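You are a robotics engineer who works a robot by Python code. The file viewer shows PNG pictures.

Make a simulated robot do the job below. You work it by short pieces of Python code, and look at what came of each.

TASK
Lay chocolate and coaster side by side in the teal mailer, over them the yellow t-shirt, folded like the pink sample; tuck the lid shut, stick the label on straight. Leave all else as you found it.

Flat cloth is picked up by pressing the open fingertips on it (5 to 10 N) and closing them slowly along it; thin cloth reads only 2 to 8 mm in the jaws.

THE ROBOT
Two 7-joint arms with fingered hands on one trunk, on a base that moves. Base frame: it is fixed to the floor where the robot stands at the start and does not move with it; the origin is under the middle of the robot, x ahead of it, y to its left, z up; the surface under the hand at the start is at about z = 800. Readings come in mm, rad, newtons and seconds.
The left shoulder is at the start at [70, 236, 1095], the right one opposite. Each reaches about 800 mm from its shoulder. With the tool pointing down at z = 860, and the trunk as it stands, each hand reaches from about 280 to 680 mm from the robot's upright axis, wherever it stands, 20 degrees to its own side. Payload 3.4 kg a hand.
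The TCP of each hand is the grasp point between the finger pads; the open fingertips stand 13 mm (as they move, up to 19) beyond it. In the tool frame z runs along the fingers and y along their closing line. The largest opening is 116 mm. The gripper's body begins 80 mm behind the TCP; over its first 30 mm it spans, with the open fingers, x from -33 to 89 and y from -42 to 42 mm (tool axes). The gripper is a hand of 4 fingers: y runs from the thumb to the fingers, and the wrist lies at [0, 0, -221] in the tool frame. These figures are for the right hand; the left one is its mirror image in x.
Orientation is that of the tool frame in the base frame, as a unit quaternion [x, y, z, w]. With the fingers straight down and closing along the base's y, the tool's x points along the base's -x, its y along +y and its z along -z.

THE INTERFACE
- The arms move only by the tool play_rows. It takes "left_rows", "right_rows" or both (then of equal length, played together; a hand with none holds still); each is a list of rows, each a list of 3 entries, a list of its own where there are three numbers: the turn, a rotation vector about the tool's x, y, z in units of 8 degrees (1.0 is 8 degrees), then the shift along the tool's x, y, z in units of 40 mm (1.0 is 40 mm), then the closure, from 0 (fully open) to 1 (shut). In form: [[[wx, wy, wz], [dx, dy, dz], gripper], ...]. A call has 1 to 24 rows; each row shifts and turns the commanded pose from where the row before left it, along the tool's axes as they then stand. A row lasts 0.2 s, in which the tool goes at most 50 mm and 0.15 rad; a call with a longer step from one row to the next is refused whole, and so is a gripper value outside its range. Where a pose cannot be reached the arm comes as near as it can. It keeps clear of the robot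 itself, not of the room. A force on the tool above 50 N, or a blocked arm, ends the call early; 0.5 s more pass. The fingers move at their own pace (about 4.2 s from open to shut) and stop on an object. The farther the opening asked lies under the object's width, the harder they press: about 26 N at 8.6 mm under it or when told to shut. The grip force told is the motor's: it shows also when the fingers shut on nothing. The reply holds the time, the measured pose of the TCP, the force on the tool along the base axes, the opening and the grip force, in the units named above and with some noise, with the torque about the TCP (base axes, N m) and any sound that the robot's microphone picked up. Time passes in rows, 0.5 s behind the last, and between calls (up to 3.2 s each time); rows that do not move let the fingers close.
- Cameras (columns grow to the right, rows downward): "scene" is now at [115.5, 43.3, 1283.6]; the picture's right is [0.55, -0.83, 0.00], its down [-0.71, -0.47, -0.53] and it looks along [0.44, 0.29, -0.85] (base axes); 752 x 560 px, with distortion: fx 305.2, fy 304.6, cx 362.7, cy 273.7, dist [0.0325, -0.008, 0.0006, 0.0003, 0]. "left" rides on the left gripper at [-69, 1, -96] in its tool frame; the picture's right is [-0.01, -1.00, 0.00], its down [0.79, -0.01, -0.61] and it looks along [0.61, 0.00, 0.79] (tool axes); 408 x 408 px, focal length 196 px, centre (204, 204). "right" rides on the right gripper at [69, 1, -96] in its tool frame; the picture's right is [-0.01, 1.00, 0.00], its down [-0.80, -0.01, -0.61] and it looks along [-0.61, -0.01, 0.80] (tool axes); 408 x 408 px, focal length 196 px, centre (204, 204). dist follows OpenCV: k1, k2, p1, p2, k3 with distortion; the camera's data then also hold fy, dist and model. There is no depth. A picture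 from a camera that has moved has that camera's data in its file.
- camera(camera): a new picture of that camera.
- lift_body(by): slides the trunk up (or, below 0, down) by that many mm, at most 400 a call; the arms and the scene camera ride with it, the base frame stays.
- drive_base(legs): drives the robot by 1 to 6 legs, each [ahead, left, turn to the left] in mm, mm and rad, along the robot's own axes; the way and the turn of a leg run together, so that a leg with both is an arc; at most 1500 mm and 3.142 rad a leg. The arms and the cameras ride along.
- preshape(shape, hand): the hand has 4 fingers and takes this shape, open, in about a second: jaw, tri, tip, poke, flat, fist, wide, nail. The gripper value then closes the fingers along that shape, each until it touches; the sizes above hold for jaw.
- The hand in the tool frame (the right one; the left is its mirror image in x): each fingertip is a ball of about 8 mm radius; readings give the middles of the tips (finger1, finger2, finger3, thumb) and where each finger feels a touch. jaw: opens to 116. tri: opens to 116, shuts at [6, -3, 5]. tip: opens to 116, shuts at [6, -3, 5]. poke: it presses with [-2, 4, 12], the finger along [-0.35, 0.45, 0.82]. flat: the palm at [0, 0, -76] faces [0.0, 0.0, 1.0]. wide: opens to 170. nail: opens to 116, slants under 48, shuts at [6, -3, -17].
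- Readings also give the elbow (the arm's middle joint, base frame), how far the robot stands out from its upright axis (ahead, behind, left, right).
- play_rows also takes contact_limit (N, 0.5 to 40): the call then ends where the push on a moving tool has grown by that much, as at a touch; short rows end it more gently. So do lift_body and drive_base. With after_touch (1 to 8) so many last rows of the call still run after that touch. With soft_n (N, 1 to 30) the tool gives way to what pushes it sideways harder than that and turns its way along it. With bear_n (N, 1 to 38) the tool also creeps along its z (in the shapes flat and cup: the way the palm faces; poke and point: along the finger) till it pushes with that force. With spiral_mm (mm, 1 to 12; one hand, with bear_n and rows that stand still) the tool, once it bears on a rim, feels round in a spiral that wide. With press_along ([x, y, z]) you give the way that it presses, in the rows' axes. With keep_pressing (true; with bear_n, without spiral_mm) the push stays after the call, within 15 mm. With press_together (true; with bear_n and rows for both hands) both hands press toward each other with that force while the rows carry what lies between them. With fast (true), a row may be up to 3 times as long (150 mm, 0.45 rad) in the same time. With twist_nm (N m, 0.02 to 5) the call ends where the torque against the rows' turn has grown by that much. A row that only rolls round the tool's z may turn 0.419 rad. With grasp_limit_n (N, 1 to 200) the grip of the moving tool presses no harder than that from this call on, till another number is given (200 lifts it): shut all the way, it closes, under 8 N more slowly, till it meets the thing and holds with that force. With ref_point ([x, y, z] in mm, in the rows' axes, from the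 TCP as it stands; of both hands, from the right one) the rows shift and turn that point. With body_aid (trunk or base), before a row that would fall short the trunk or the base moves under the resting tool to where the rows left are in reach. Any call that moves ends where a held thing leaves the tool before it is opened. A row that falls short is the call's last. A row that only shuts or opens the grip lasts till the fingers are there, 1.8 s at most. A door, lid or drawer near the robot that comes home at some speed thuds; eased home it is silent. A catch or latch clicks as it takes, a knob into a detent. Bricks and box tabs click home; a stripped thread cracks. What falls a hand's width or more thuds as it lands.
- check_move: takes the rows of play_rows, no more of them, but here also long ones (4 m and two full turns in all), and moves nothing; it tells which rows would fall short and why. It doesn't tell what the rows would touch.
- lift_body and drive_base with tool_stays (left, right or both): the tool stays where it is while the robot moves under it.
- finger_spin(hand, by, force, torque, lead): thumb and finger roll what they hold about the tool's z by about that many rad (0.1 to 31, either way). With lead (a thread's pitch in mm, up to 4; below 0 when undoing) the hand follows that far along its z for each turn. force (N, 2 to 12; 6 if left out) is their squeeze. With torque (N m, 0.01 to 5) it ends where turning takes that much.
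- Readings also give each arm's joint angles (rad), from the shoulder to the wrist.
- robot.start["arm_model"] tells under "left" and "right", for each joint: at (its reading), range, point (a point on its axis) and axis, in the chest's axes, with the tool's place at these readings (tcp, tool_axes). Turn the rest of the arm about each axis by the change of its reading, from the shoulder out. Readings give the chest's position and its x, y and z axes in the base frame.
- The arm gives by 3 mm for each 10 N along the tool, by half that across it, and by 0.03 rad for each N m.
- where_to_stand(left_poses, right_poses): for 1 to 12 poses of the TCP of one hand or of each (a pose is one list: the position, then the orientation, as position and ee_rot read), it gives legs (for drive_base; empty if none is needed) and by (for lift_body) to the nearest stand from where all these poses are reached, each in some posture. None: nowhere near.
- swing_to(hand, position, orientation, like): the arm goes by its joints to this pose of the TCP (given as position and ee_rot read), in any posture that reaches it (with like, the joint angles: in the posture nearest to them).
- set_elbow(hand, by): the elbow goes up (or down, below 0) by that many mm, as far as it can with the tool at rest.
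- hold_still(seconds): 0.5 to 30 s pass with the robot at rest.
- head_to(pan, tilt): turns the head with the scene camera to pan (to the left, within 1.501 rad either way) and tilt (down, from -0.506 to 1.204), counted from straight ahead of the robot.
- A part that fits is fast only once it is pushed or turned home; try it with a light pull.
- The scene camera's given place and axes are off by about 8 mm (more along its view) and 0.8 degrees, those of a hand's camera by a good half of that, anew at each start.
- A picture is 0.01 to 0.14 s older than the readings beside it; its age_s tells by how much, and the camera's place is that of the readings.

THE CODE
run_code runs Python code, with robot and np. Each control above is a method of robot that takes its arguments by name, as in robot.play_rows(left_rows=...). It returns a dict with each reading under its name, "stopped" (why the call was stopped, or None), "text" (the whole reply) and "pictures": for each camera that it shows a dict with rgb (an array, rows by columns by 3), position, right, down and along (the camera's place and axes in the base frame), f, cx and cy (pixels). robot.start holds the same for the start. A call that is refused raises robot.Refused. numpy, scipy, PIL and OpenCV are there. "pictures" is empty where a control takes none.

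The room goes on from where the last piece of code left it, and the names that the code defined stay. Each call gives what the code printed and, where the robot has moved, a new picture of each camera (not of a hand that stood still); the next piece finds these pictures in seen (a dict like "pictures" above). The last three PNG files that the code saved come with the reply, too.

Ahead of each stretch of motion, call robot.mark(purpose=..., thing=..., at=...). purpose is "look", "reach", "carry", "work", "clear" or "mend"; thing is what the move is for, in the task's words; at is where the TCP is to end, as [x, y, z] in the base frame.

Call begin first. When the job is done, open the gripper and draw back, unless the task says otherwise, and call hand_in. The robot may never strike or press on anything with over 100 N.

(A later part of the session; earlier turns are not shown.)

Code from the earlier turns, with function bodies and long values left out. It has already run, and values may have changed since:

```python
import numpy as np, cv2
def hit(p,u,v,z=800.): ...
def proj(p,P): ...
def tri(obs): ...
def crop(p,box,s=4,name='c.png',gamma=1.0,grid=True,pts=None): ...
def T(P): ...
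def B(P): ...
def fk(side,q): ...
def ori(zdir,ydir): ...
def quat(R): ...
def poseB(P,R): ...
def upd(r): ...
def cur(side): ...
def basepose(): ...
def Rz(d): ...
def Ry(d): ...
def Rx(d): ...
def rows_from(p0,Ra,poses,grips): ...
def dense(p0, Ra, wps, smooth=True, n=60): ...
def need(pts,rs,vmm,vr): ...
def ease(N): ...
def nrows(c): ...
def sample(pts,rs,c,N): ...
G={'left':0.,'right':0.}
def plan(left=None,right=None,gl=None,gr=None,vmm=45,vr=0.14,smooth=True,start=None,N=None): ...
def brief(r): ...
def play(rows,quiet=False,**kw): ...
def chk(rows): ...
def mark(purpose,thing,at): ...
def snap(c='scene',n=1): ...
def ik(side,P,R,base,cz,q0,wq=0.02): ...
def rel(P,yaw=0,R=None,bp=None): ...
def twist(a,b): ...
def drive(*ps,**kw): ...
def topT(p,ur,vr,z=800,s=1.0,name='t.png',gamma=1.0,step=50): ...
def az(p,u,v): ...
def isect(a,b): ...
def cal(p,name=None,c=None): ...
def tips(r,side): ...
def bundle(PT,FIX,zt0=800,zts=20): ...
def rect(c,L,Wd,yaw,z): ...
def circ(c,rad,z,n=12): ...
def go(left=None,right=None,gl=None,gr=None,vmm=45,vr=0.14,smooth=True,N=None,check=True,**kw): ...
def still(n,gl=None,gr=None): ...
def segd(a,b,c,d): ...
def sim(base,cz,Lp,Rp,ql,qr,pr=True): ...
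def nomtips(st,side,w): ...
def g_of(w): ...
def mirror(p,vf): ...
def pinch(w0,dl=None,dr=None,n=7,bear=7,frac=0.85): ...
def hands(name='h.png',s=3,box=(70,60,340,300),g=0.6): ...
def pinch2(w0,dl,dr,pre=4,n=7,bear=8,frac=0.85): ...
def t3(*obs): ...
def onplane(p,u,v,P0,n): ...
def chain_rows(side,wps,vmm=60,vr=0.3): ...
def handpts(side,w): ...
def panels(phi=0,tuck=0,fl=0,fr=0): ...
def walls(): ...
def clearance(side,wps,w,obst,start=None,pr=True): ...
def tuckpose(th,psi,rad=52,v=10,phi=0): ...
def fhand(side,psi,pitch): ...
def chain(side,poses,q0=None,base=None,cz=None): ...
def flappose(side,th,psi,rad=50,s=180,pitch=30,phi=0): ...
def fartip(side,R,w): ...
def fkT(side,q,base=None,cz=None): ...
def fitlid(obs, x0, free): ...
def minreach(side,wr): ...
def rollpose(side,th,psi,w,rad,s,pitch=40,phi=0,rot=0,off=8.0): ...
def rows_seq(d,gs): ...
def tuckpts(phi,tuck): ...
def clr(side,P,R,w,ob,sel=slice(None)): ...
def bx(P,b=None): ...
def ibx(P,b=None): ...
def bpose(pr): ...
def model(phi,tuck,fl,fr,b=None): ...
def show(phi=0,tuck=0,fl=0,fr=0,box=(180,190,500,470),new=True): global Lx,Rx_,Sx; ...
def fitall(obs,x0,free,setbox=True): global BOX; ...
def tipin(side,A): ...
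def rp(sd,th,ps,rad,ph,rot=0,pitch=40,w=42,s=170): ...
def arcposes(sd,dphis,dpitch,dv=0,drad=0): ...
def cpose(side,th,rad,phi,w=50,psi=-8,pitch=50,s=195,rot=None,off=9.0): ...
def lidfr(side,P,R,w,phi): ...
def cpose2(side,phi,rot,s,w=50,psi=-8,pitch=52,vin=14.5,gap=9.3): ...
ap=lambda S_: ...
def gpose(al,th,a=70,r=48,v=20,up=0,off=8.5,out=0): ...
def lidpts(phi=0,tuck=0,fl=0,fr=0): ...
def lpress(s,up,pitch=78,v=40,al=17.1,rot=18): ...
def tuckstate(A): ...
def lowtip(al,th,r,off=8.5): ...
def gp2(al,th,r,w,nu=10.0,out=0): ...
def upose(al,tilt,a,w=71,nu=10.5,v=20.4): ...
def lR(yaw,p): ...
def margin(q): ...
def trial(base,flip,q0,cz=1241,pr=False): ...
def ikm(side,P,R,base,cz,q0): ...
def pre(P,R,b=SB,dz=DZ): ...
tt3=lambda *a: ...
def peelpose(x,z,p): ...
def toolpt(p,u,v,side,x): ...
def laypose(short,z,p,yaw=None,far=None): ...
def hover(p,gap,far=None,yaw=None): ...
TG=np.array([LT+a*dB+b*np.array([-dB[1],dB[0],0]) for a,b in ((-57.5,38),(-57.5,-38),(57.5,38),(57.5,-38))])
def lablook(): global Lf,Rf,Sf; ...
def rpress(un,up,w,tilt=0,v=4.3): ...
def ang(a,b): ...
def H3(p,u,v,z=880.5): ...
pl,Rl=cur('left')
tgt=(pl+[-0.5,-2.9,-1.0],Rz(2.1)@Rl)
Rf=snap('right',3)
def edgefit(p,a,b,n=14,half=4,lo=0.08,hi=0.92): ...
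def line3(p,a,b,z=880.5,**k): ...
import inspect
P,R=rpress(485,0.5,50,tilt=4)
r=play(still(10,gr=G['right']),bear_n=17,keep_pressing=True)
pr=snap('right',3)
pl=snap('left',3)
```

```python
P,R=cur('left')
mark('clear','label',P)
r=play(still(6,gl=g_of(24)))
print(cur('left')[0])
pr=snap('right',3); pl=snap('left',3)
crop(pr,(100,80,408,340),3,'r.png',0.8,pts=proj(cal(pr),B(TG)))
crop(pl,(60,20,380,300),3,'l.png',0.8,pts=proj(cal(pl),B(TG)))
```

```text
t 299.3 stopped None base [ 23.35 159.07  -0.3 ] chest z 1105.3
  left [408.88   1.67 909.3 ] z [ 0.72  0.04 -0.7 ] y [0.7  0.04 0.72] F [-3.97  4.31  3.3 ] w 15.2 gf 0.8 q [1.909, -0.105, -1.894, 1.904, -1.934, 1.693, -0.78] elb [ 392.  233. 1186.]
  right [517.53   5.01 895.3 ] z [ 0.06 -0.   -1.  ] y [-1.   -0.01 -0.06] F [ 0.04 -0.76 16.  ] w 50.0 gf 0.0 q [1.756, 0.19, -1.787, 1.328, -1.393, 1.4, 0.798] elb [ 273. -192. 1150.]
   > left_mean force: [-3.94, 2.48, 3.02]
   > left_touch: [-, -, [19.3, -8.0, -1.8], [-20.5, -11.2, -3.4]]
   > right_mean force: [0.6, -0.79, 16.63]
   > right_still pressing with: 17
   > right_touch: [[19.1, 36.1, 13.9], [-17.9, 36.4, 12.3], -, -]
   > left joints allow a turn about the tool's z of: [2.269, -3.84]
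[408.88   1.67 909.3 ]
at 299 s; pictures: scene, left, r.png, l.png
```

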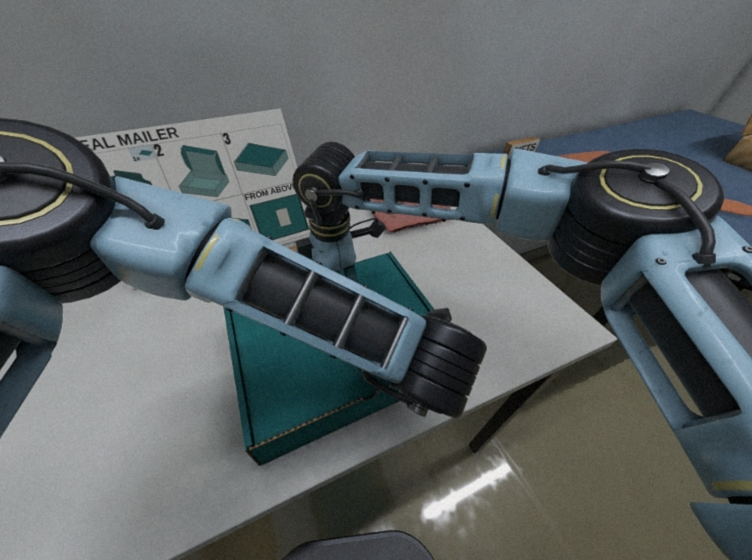

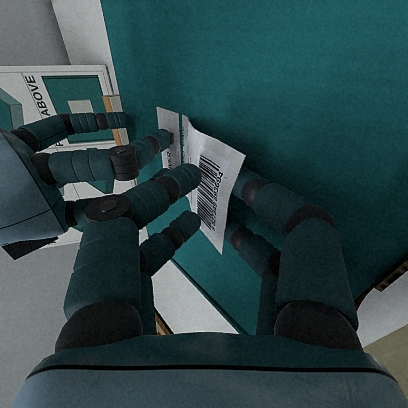

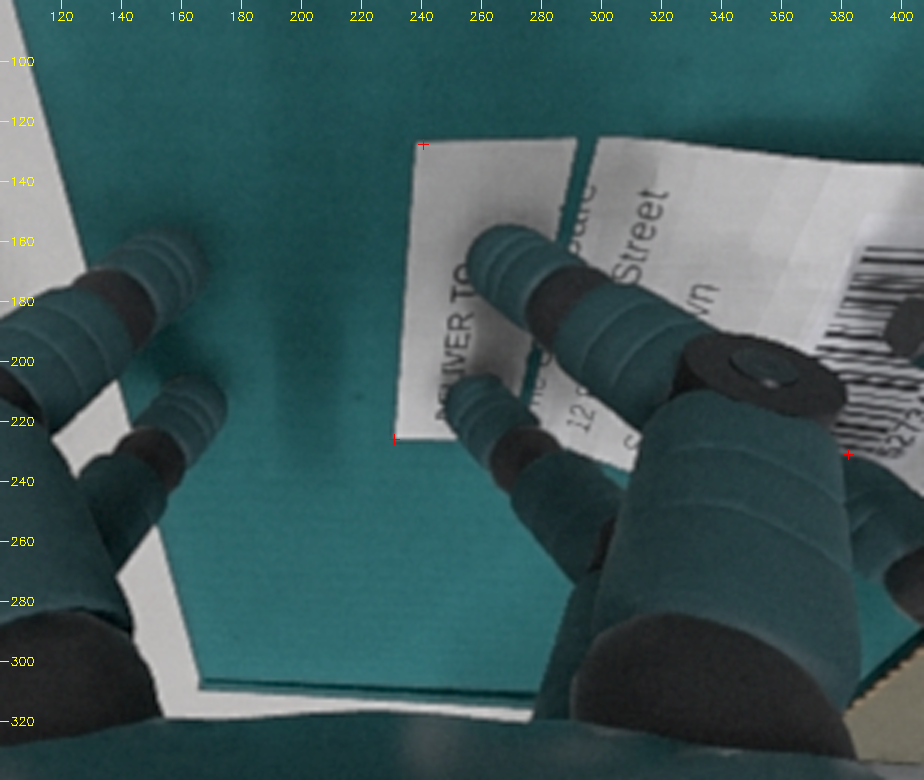

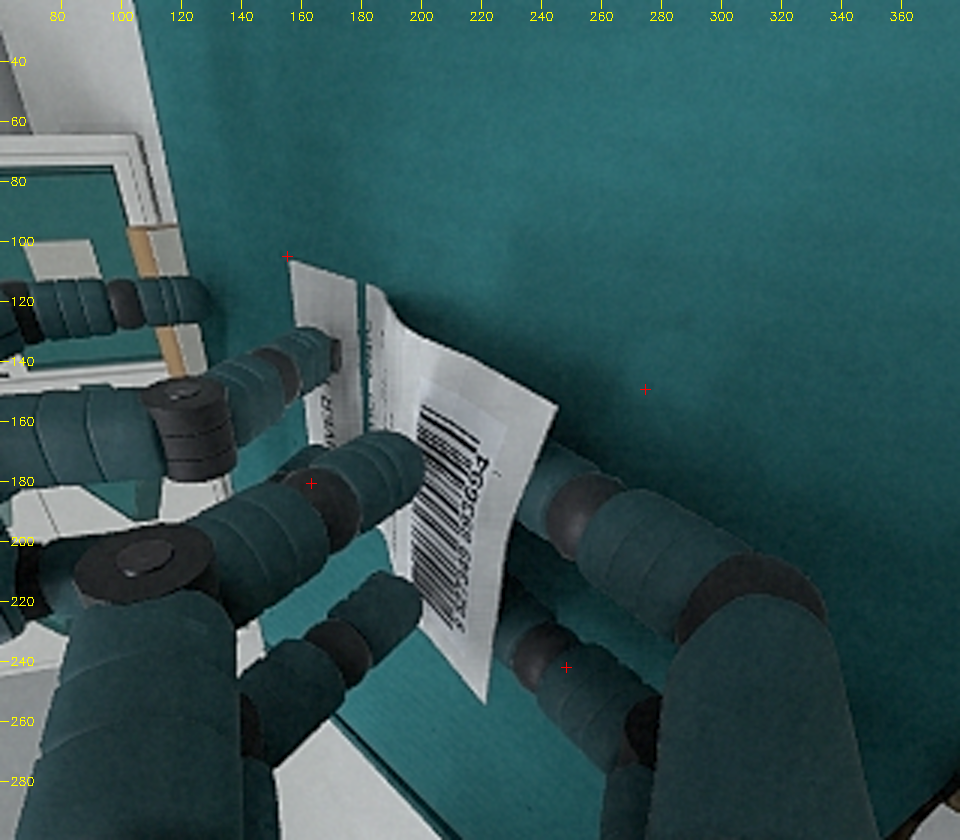

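```python
P,R=cur('left')
P1=P-6*R[:,2]
mark('clear','label',P1)
r=go(left=[(P1,R)],gl=g_of(24),N=4)
pr=snap('right',3); pl=snap('left',3)
crop(pr,(100,80,408,340),3,'r.png',0.8,pts=proj(cal(pr),B(TG)))
crop(pl,(60,20,380,300),3,'l.png',0.8,pts=proj(cal(pl),B(TG)))
```

```text
4 rows: every row is in reach
left fingertips at the last pose, as now bent (base frame): [[397.0, 126.0, 918.0], [382.0, 161.0, 918.0], [367.0, 154.0, 901.0], [379.0, 119.0, 899.0]]
t 300.8 stopped None base [ 23.35 159.07  -0.3 ] chest z 1105.3
  left [404.56   1.21 913.2 ] z [ 0.72  0.04 -0.7 ] y [0.7  0.04 0.72] F [-3.45  3.7   2.4 ] w 23.2 gf 0.1 q [1.916, -0.108, -1.881, 1.911, -1.923, 1.703, -0.775] elb [ 391.  233. 1188.]
  right [517.22   5.02 895.4 ] z [ 0.06  0.   -1.  ] y [-1.   -0.01 -0.06] F [ 0.31 -0.32 16.6 ] w 49.8 gf 0.0 q [1.756, 0.192, -1.787, 1.33, -1.393, 1.4, 0.799] elb [ 273. -192. 1150.]
   > right_still pressing with: 17
   > right_touch: [[18.7, 36.6, 13.0], [-18.2, 36.6, 13.1], -, -]
   > left joints allow a turn about the tool's z of: [2.269, -3.84]
at 301 s; pictures: scene, left, r.png, l.png
```

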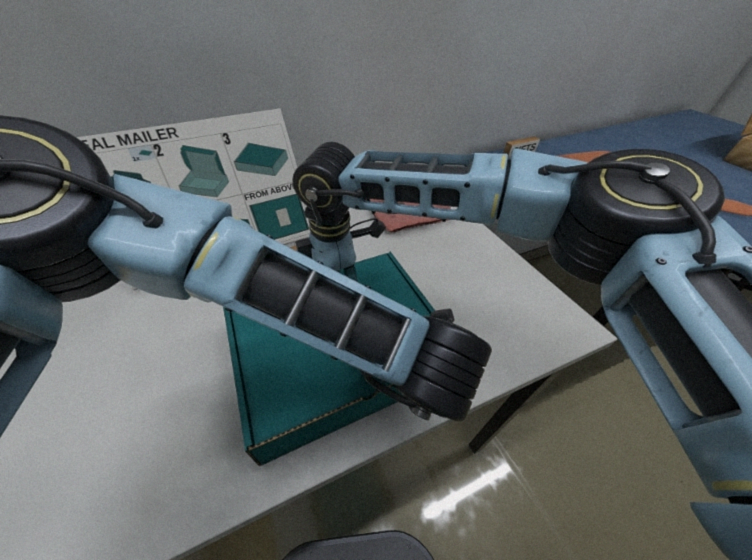

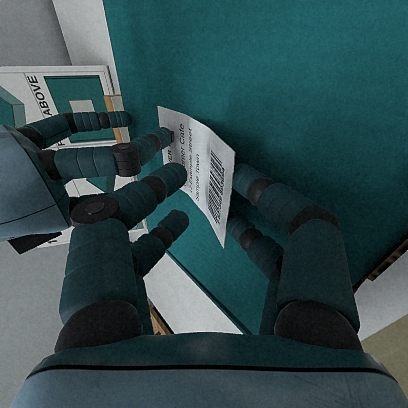

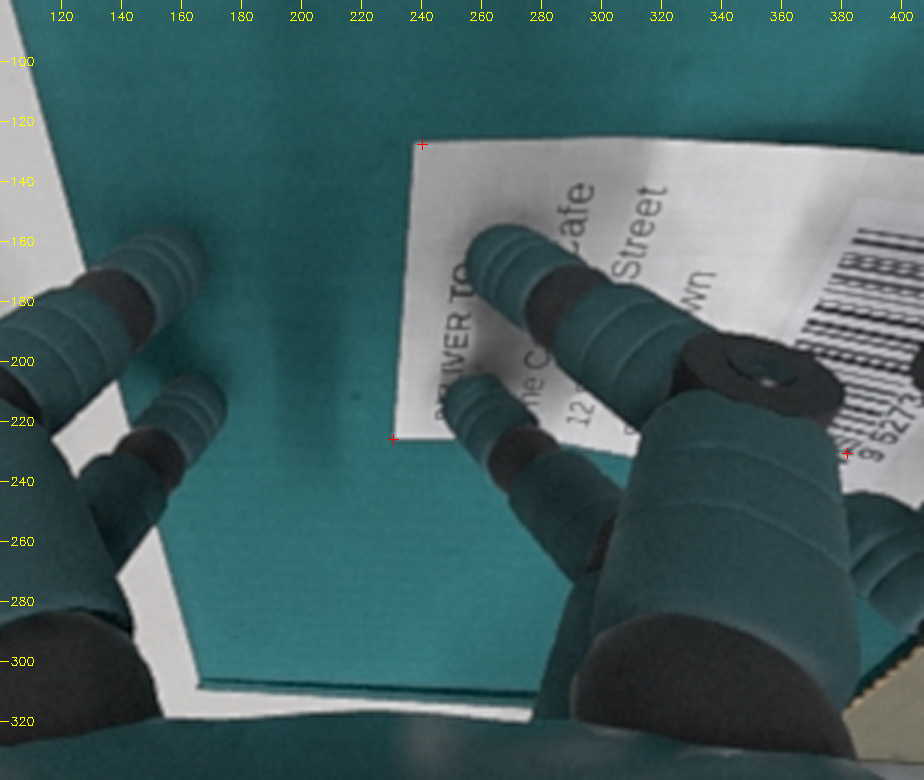

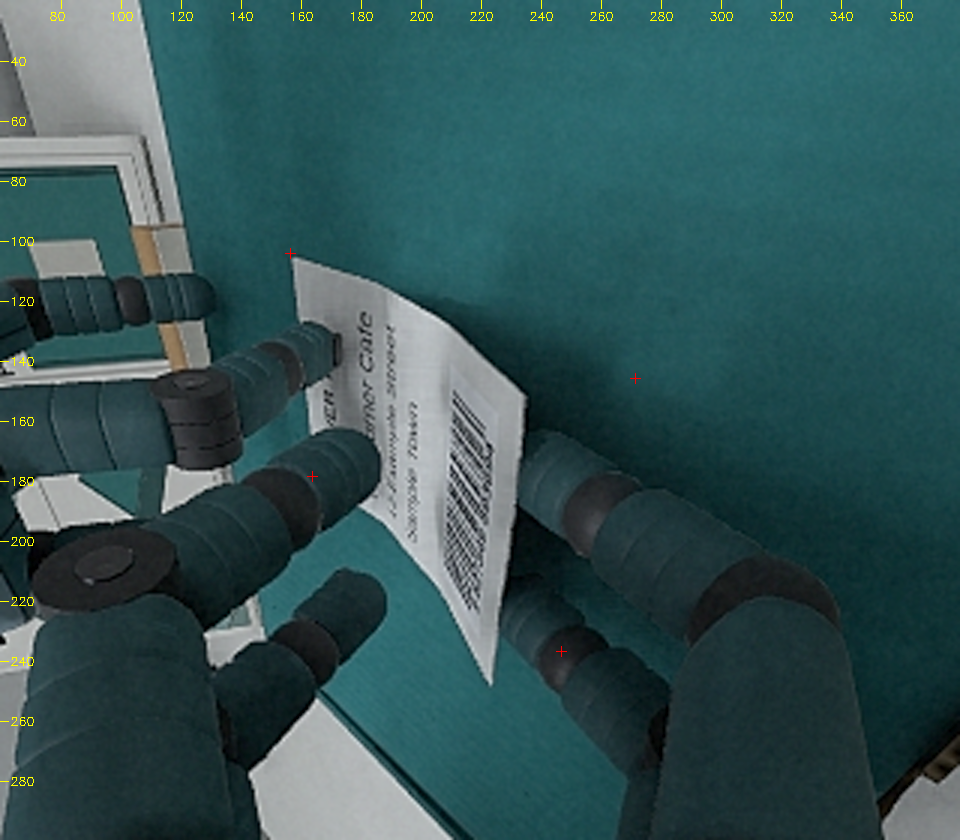

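```python
P,R=cur('left')
P1=P+np.array([-32,-1,14.])
mark('clear','label',P1)
r=go(left=[(P1,R)],gl=g_of(28),N=8)
pr=snap('right',3); pl=snap('left',3)
crop(pr,(100,80,408,340),3,'r.png',0.8,pts=proj(cal(pr),B(TG)))
crop(pl,(60,20,380,300),3,'l.png',0.8,pts=proj(cal(pl),B(TG)))
```

```text
8 rows: every row is in reach
left fingertips at the last pose, as now bent (base frame): [[373.0, 116.0, 938.0], [359.0, 151.0, 938.0], [332.0, 140.0, 910.0], [347.0, 106.0, 909.0]]
t 302.8 stopped None base [ 23.35 159.07  -0.3 ] chest z 1105.3
  left [372.35  -0.19 926.8 ] z [ 0.72  0.04 -0.7 ] y [0.7  0.04 0.72] F [-3.35  3.66  2.9 ] w 26.9 gf 0.0 q [1.934, -0.161, -1.817, 1.936, -1.864, 1.772, -0.724] elb [ 382.  220. 1193.]
  right [517.22   5.02 895.4 ] z [ 0.06  0.   -1.  ] y [-1.   -0.01 -0.06] F [ 0.5  -0.39 16.8 ] w 49.8 gf 0.1 q [1.756, 0.19, -1.787, 1.33, -1.393, 1.4, 0.799] elb [ 273. -192. 1150.]
   > right_still pressing with: 17
   > right_touch: [[18.7, 36.4, 13.1], [-18.2, 36.4, 13.8], -, -]
   > left joints allow a turn about the tool's z of: [2.269, -3.84]
at 303 s; pictures: scene, left, r.png, l.png
```

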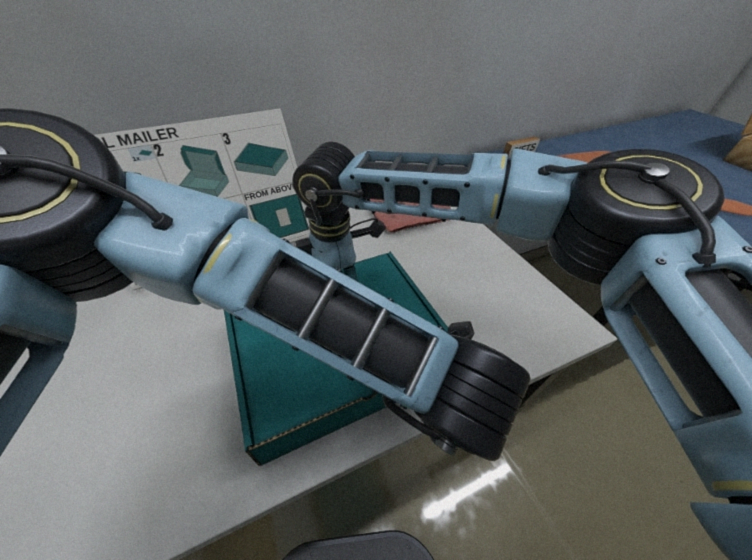

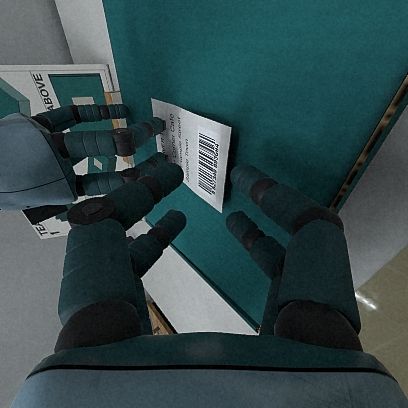

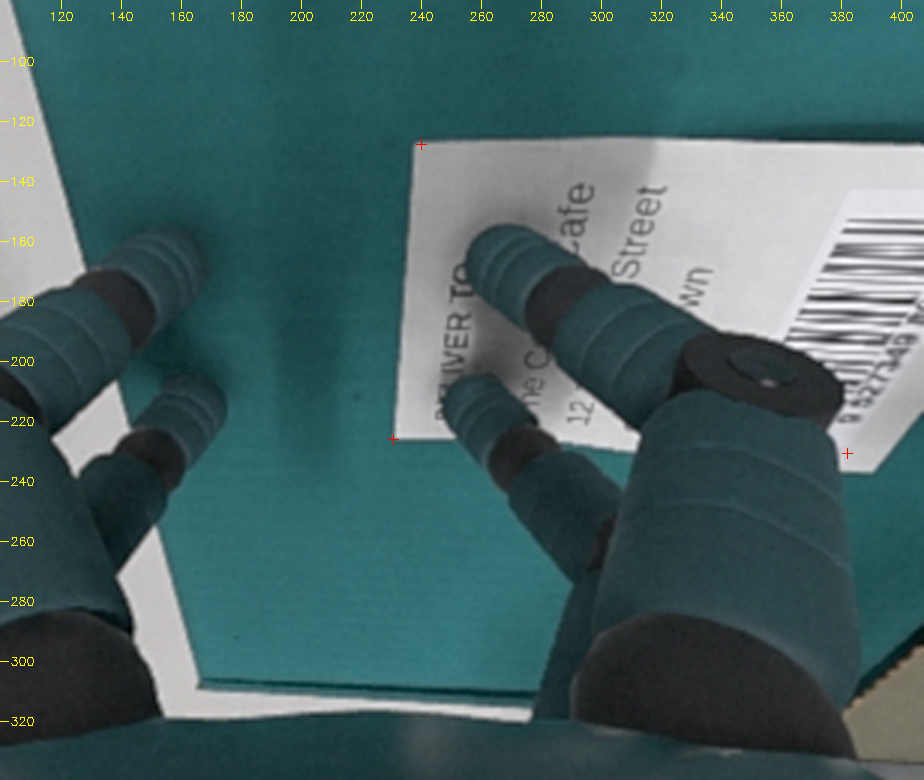

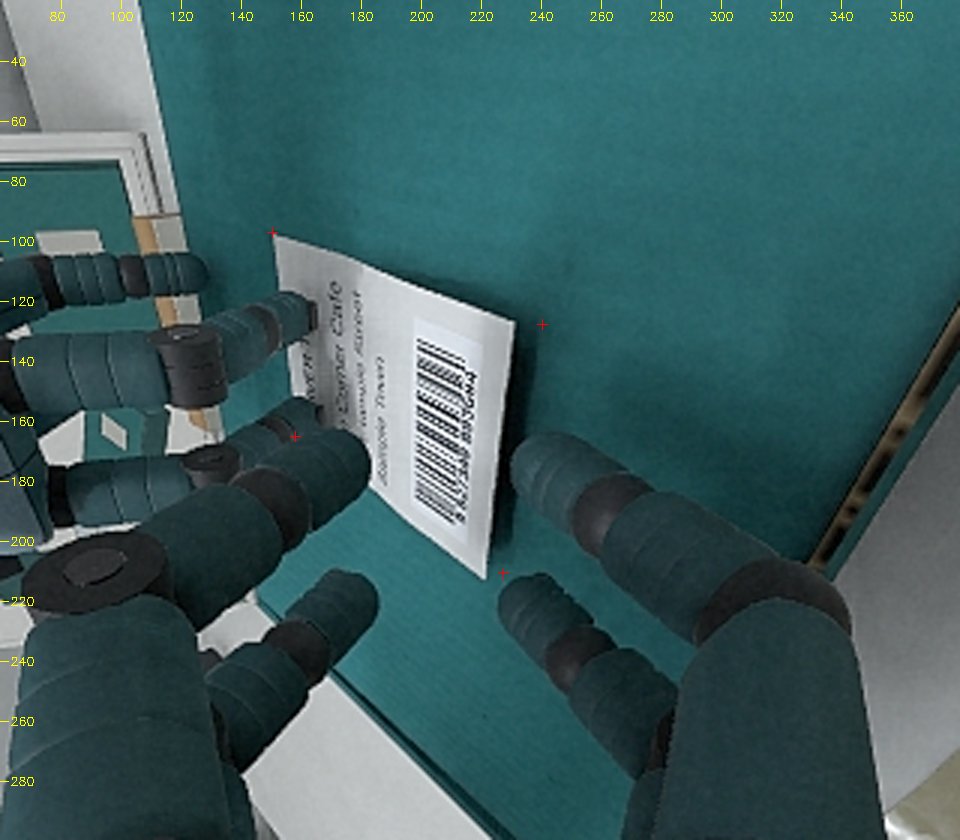

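```python
pl0=pl
wp=[(np.array([372,40,975.]),lR(0,54)),(np.array([450,190,1020.]),lR(-8,66)),(np.array([470,380,1030.]),lR(-12,68))]
rows=plan(left=wp,gl=0.0,vmm=40)
c=chk(rows)
chain('left',wp)
print(len(rows['left_rows']))
```

```text
13 rows: every row is in reach
left fingertips at the last pose, as now bent (base frame): [[337.0, 502.0, 1035.0], [332.0, 539.0, 1035.0], [292.0, 534.0, 1018.0], [297.0, 497.0, 1018.0]]
left [372.  40. 975.] [ 1.97  0.13 -1.65  2.1  -1.73  1.74 -0.9 ] 0.0 0.0 elb [ 402.  293. 1211.]
left [ 450.  190. 1020.] [ 1.97  0.93 -1.53  2.32 -1.56  1.66 -1.6 ] 0.0 0.0 elb [ 381.  504. 1181.]
left [ 470.  380. 1030.] [ 2.03  1.69 -1.48  2.39 -1.48  1.71 -2.36] 0.0 0.0 elb [ 235.  627. 1107.]
13
at 303 s; pictures: scene
```

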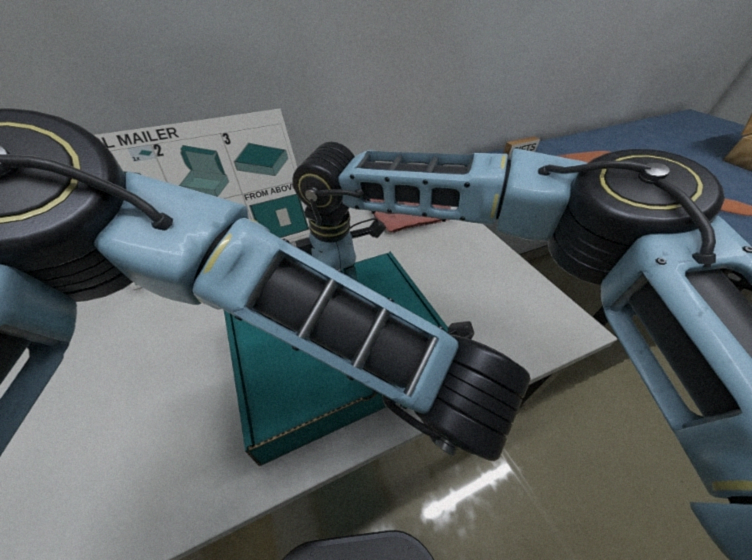

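```python
mark('clear','label',wp[-1][0])
r=play(rows)
G['left']=0.0
ps=snap('scene',3); pr=snap('right',3)
topT(cal(ps),(290,610),(-170,220),880.5,2.5,'t.png',0.55,50)
crop(pr,(100,80,408,340),3,'r.png',0.8,pts=proj(cal(pr),B(TG)))
```

```text
t 306.7 stopped None base [ 23.25 159.11  -0.3 ] chest z 1106.2
  left [ 470.97  379.86 1031.2 ] z [ 0.37 -0.08 -0.93] y [ 0.9  -0.2   0.38] F [-1.03  0.69  1.  ] w 114.5 gf 0.0 q [2.018, 1.702, -1.454, 2.409, -1.471, 1.719, -2.344] elb [ 239.  628. 1106.]
  right [517.6   5.2 895.3] z [ 0.06 -0.   -1.  ] y [-1.   -0.01 -0.06] F [ 0.3  -2.98 16.5 ] w 50.2 gf 0.1 q [1.754, 0.19, -1.789, 1.326, -1.395, 1.398, 0.794] elb [ 273. -192. 1150.]
   > right_still pressing with: 17
   > right_touch: [[18.2, 36.5, 13.5], [-18.9, 36.3, 13.6], -, -]
   > left joints allow a turn about the tool's z of: [0.524, -5.236]
at 307 s; pictures: scene, left, t.png, r.png
```

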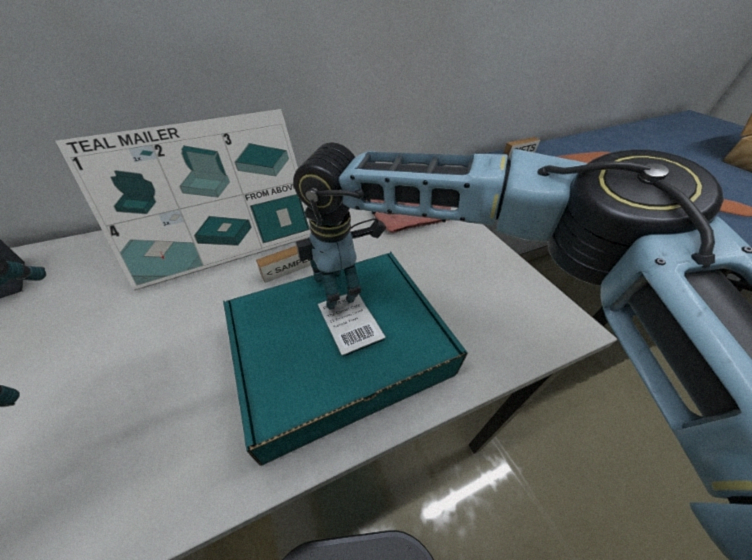

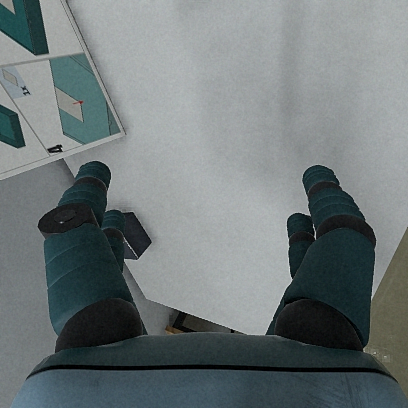

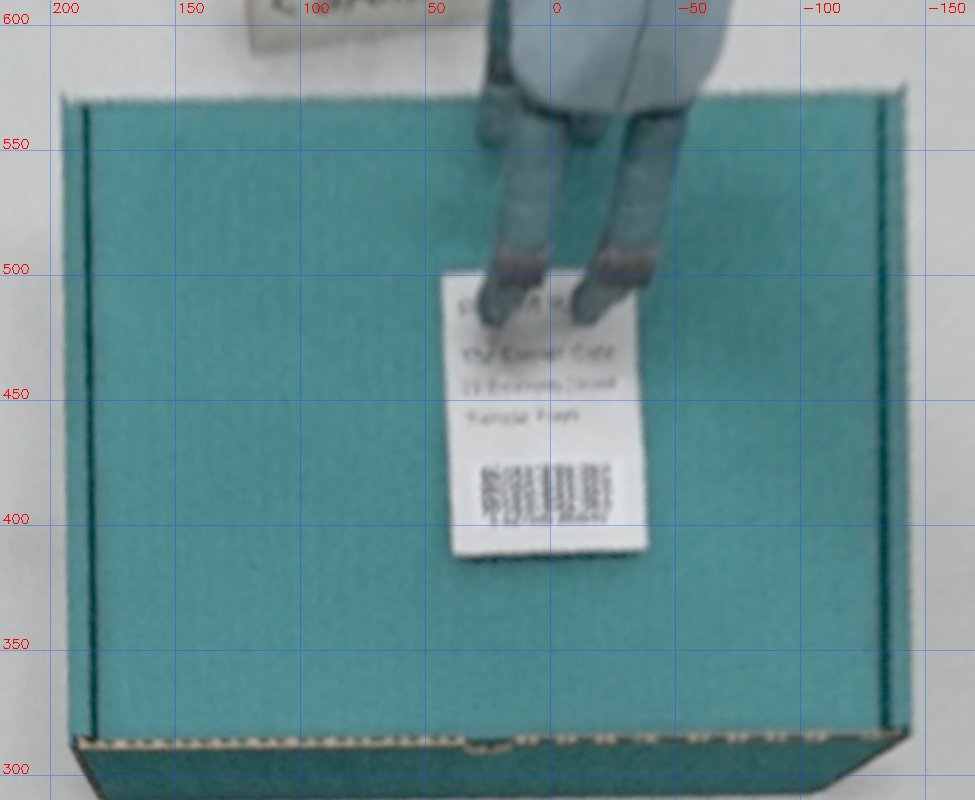

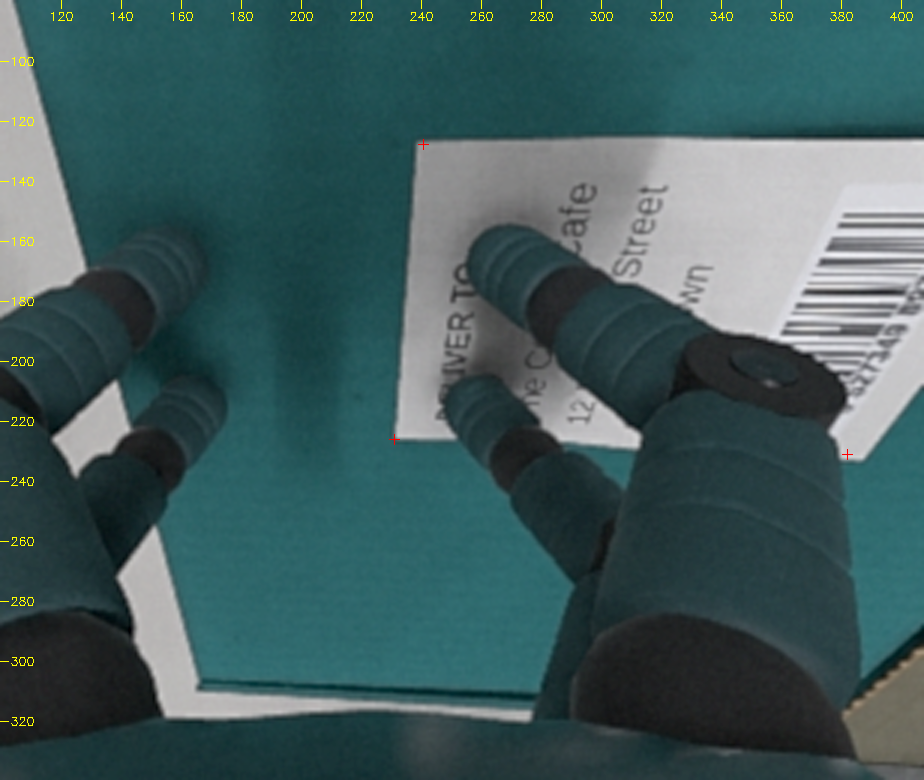

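```python
P0,R0=cur('right')
w=16
Pm,Rm=rpress(445.3-(w/2+8),1.0,w,tilt=0,v=3.8)
print(Pm)
wp=[(P0+np.array([-2,0,9.]),R0),(Pm+np.array([4,0,11.]),Rm),(Pm,Rm)]
rows=plan(right=wp,gr=g_of(w),N=10)
c=chk(rows)
mark('work','label',Pm)
r=play(rows)
G['right']=g_of(w)
pr=snap('right',3)
crop(pr,(40,80,408,340),2.6,'r0.png',0.8,pts=proj(cal(pr),B(TG)))
```

```text
[445.3   3.8 895. ]
10 rows: every row is in reach
right fingertips at the last pose, as now bent (base frame): [[394.0, 126.0, 881.0], [380.0, 162.0, 881.0], [442.0, 185.0, 882.0], [455.0, 150.0, 882.0]]
t 309.3 stopped None base [ 23.35 159.07  -0.3 ] chest z 1106.4
  left [ 471.13  380.01 1030.6 ] z [ 0.37 -0.08 -0.93] y [ 0.9  -0.19  0.38] F [-1.1   1.36  0.5 ] w 114.5 gf 0.0 q [2.018, 1.703, -1.454, 2.412, -1.471, 1.719, -2.342] elb [ 238.  627. 1106.]
  right [447.36   4.83 893.1 ] z [ 0.03 -0.   -1.  ] y [-1.   -0.01 -0.03] F [ 4.22 -0.68 15.6 ] w 16.7 gf 0.1 q [1.792, 0.353, -1.792, 1.682, -1.4, 1.395, 0.979] elb [ 251. -230. 1159.]
   > right_touch: [[17.7, 16.9, 14.0], [-18.1, 16.4, 14.4], [-18.9, -16.9, 13.7], [19.2, -19.8, 14.5]]
   > right joints allow a turn about the tool's z of: [2.094, -3.84]
at 309 s; pictures: scene, right, r0.png
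```

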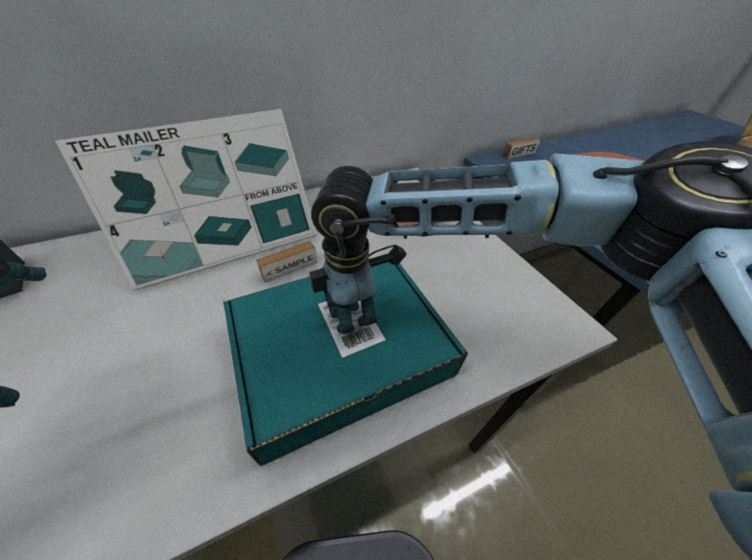

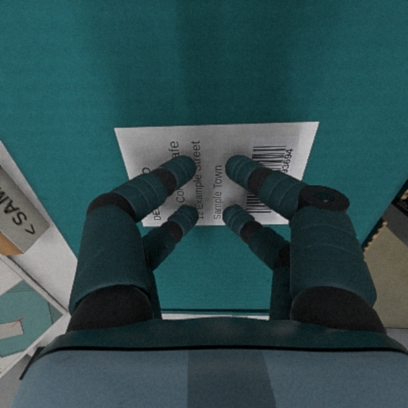

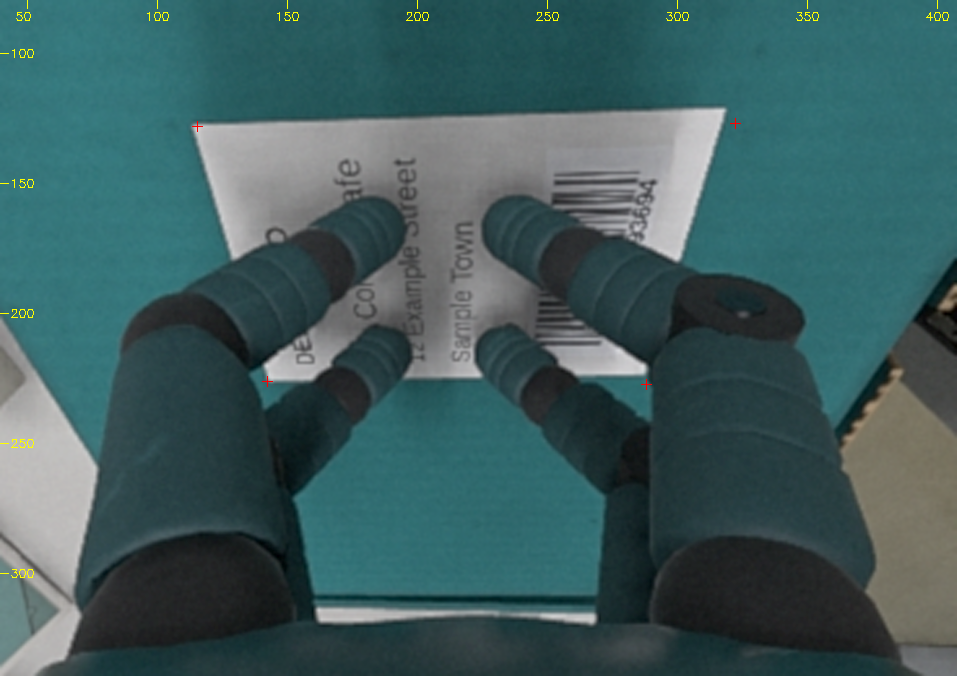

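```python
import inspect
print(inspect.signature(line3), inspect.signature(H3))
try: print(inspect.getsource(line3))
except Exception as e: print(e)
for nm,px in dict(BR=(113.5,127.5),FR=(318.5,121.5),BL=(142,226),FL=(288,224)).items():
    print(nm,H3(pr,*px,z=881))
ps=snap('scene',4)
topT(cal(ps),(290,610),(-170,220),880.5,2.5,'t.png',0.55,50)
topT(cal(pr),(360,530),(-70,220),880.8,4,'t2.png',0.8,20)
```

```text
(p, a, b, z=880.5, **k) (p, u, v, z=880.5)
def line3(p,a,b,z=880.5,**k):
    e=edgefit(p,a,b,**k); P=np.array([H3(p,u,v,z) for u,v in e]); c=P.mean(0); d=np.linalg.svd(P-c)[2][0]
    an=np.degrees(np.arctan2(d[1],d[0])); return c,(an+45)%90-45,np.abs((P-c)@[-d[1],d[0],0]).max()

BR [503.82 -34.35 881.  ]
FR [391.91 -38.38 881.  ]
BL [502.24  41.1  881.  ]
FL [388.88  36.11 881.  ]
at 309 s; pictures: t.png, t2.png
```

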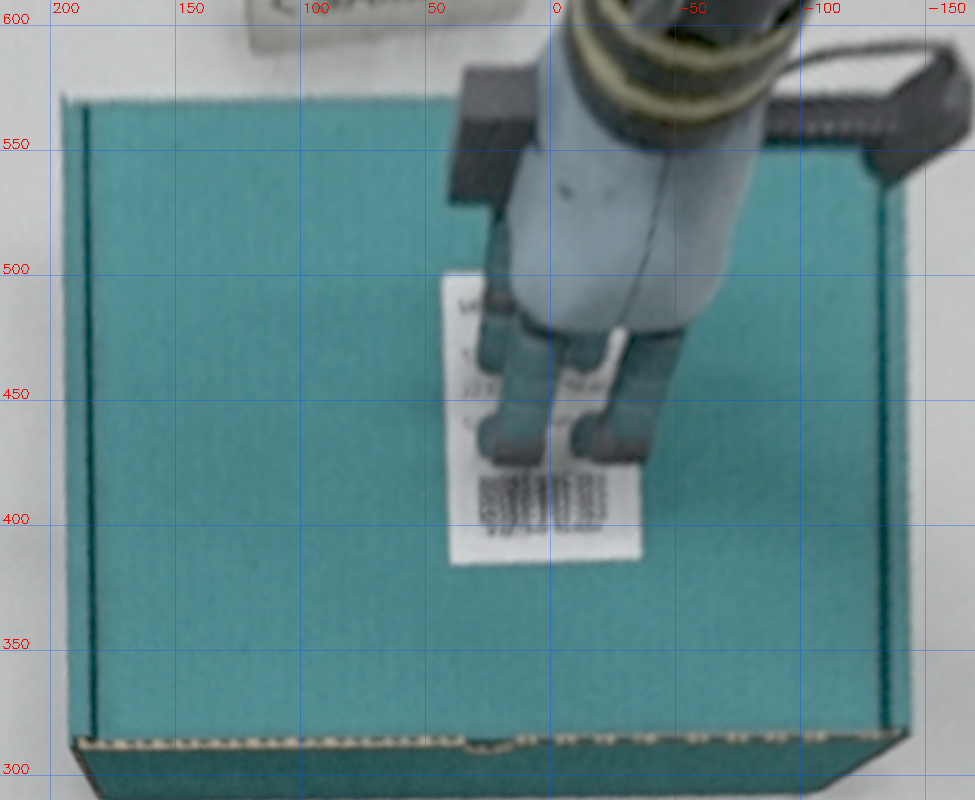

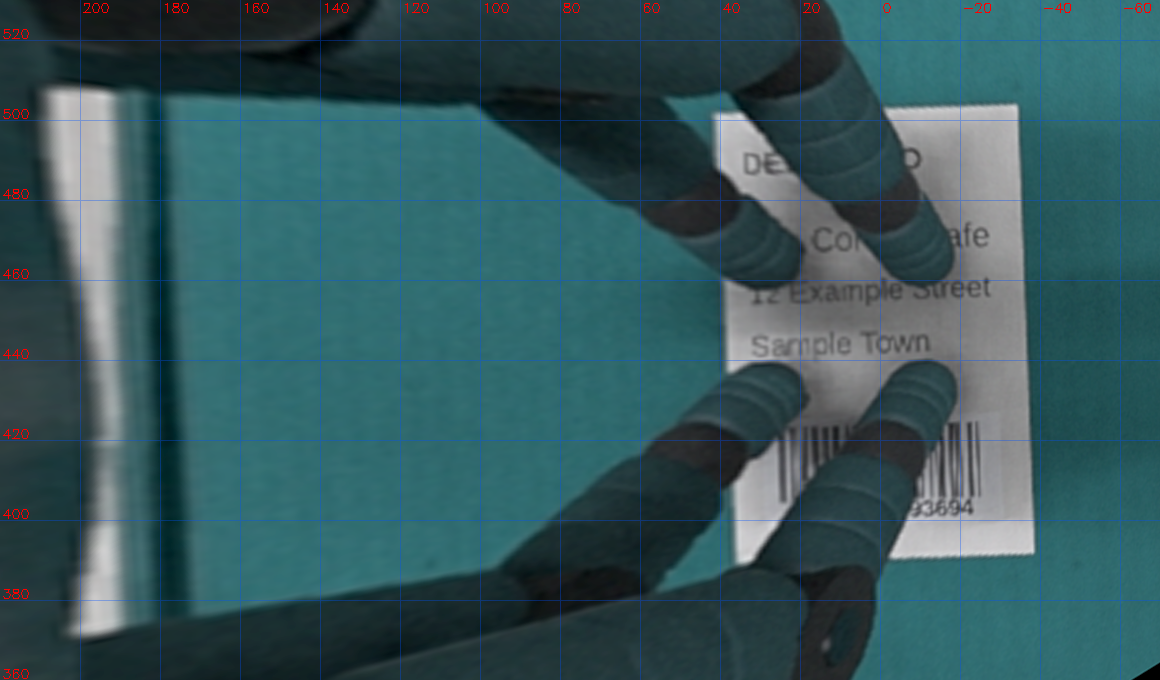

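```python
P0,R0=cur('right')
mark('work','label',P0)
ws=[16,16,16]+list(np.linspace(22,72,9))+[72]*6
r=play(still(len(ws),gr=[g_of(x) for x in ws]),bear_n=20)
G['right']=g_of(72)
pr=snap('right',3); ps=snap('scene',4)
crop(pr,(40,80,408,340),2.6,'r0.png',0.8,pts=proj(cal(pr),B(TG)))
topT(cal(ps),(290,610),(-170,220),880.5,2.5,'t.png',0.55,50)
```

```text
t 315.2 stopped None base [ 23.35 159.07  -0.3 ] chest z 1106.2
  left [ 470.89  380.21 1030.9 ] z [ 0.37 -0.08 -0.93] y [ 0.9  -0.19  0.38] F [-1.21  1.93  0.5 ] w 114.5 gf 0.0 q [2.016, 1.702, -1.454, 2.409, -1.473, 1.717, -2.344] elb [ 239.  628. 1106.]
  right [446.27   5.33 892.  ] z [ 0.02 -0.   -1.  ] y [-1.   -0.01 -0.02] F [-0.21 -0.88 19.2 ] w 64.1 gf 0.7 q [1.787, 0.347, -1.792, 1.672, -1.395, 1.4, 0.974] elb [ 252. -230. 1157.]
   > left_mean force: [-1.71, 0.95, 0.66]
   > right_mean force: [0.34, -0.29, 18.82]
   > right_touch: [[18.3, 40.4, 13.8], [-20.1, 45.0, 13.1], [-19.3, -41.1, 12.6], [19.1, -47.3, 13.2]]
   > right joints allow a turn about the tool's z of: [2.094, -3.84]
at 315 s; pictures: scene, right, r0.png, t.png
```

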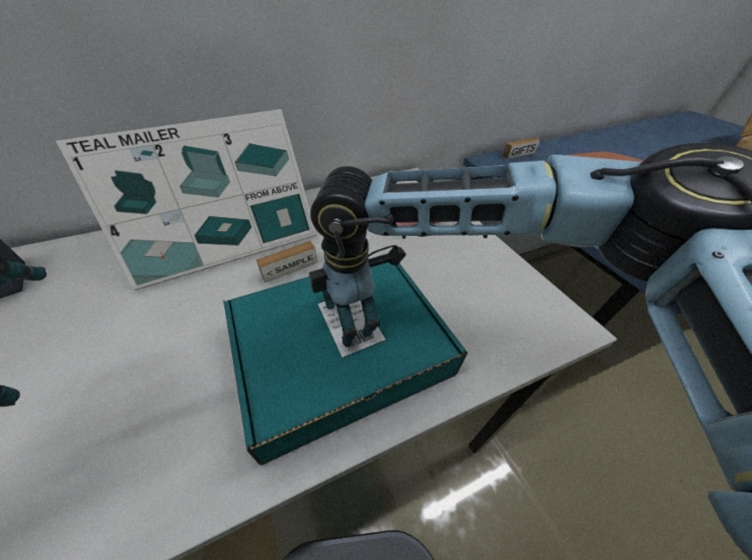

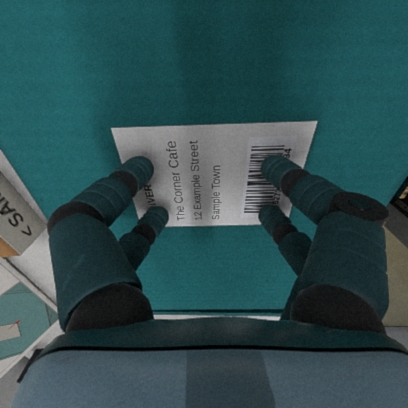

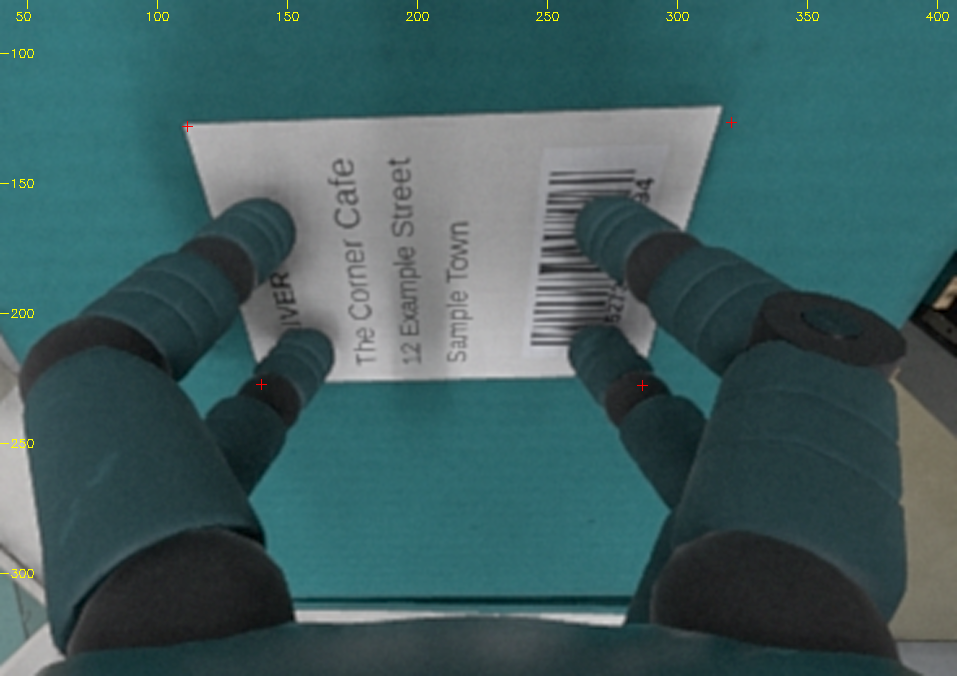

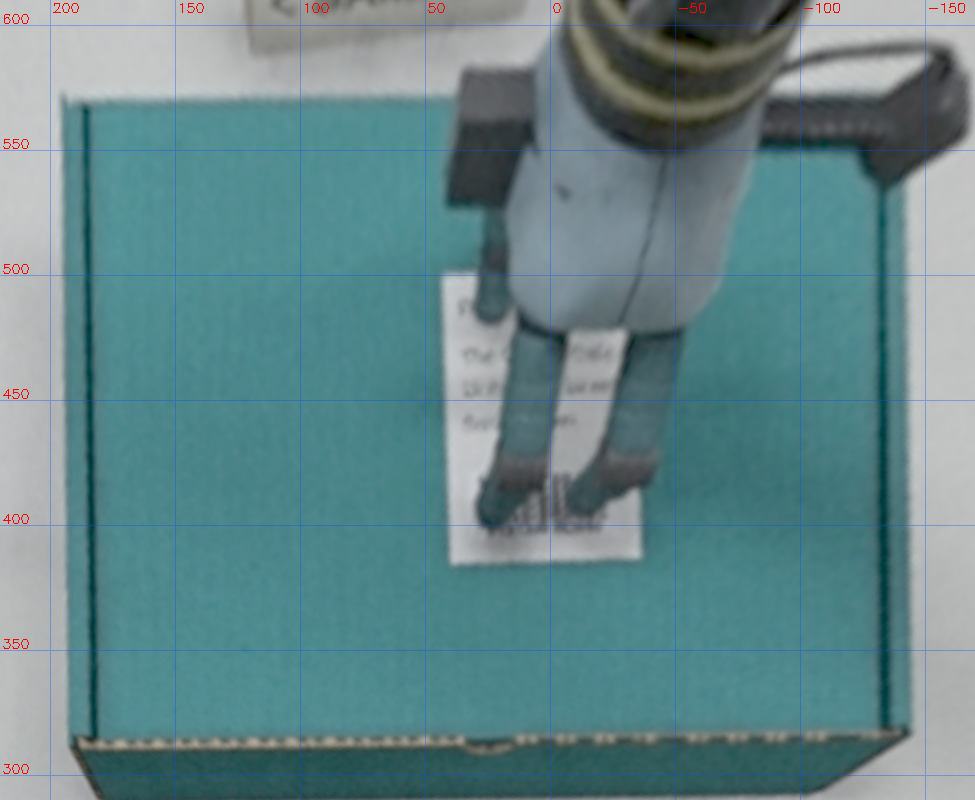

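```python
def px(p,u,v,z=880.7): return tuple(proj(cal(p),B(np.array([[u,v,z]])))[0])
def meas(p,segs):
    o={}
    for nm,(a,b) in segs.items():
        try:
            c,an,res=line3(p,px(p,*a),px(p,*b)); o[nm]=(np.round(c[:2],1),round(float(an),2),round(float(res),2))
        except Exception as e: o[nm]=str(e)
    return o
S1={'lab left':((495,43),(392,40)),'lab near':((385,34),(386.5,-30)),'lid back':((570,175),(571,50)),'box left':((560,194),(330,190))}
S2={'lab right':((498,-34.5),(397,-38))}
print(meas(ps,S1)); print(meas(pr,S2))
ps0,pr0=ps,pr
P0,R0=cur('right')
mark('work','label',P0)
g=G['right']
rows={'right_rows':[[[0,0,0],[0,0,-1.3/40],g]]*3+[[[0,0,0],[0,0,0],g]]*2+[[[0,0,1/8],[0,0,0],g]]*4}
r=play(rows,bear_n=5)
pr=snap('right',3); ps=snap('scene',4)
print(meas(ps,S1)); print(meas(pr,S2))
crop(pr,(40,80,408,340),2.6,'r0.png',0.8,pts=proj(cal(pr),B(TG)))
topT(cal(ps),(290,610),(-170,220),880.5,2.5,'t.png',0.55,50)
```

```text
{'lab left': (array([441.2,  41.5]), 1.32, 0.56), 'lab near': (array([385.9,   2.4]), 1.57, 0.22), 'lid back': (array([571.2, 114.1]), 0.8, 0.25), 'box left': (array([432.2, 194.1]), 0.56, 0.29)}
{'lab right': (array([446.9, -36.5]), 2.15, 0.07)}
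t 317.4 stopped None base [ 23.35 159.07  -0.3 ] chest z 1106.2
  left [ 471.38  379.82 1030.8 ] z [ 0.37 -0.08 -0.93] y [ 0.9  -0.19  0.38] F [-1.35  1.55  0.9 ] w 114.5 gf 0.0 q [2.018, 1.702, -1.452, 2.412, -1.471, 1.719, -2.342] elb [ 238.  627. 1106.]
  right [445.92   5.25 891.9 ] z [ 0.02 -0.   -1.  ] y [-1.    0.05 -0.02] F [ 0.03 -0.22  6.2 ] w 68.6 gf 0.7 q [1.791, 0.351, -1.792, 1.682, -1.396, 1.396, 1.044] elb [ 251. -231. 1158.]
   > right_touch: [[18.9, 46.5, 13.5], [-19.5, 46.1, 13.4], [-18.8, -46.3, 13.1], [18.7, -47.6, 13.1]]
   > right joints allow a turn about the tool's z of: [1.92, -4.014]
{'lab left': (array([441.2,  41.4]), 1.56, 1.09), 'lab near': (array([385.9,   2.4]), 1.66, 0.33), 'lid back': (array([571.2, 114.1]), 0.73, 0.17), 'box left': (array([432.2, 194.1]), 0.54, 0.38)}
{'lab right': (array([446.2, -36.4]), 2.11, 0.06)}
at 317 s; pictures: scene, right, r0.png, t.png
```

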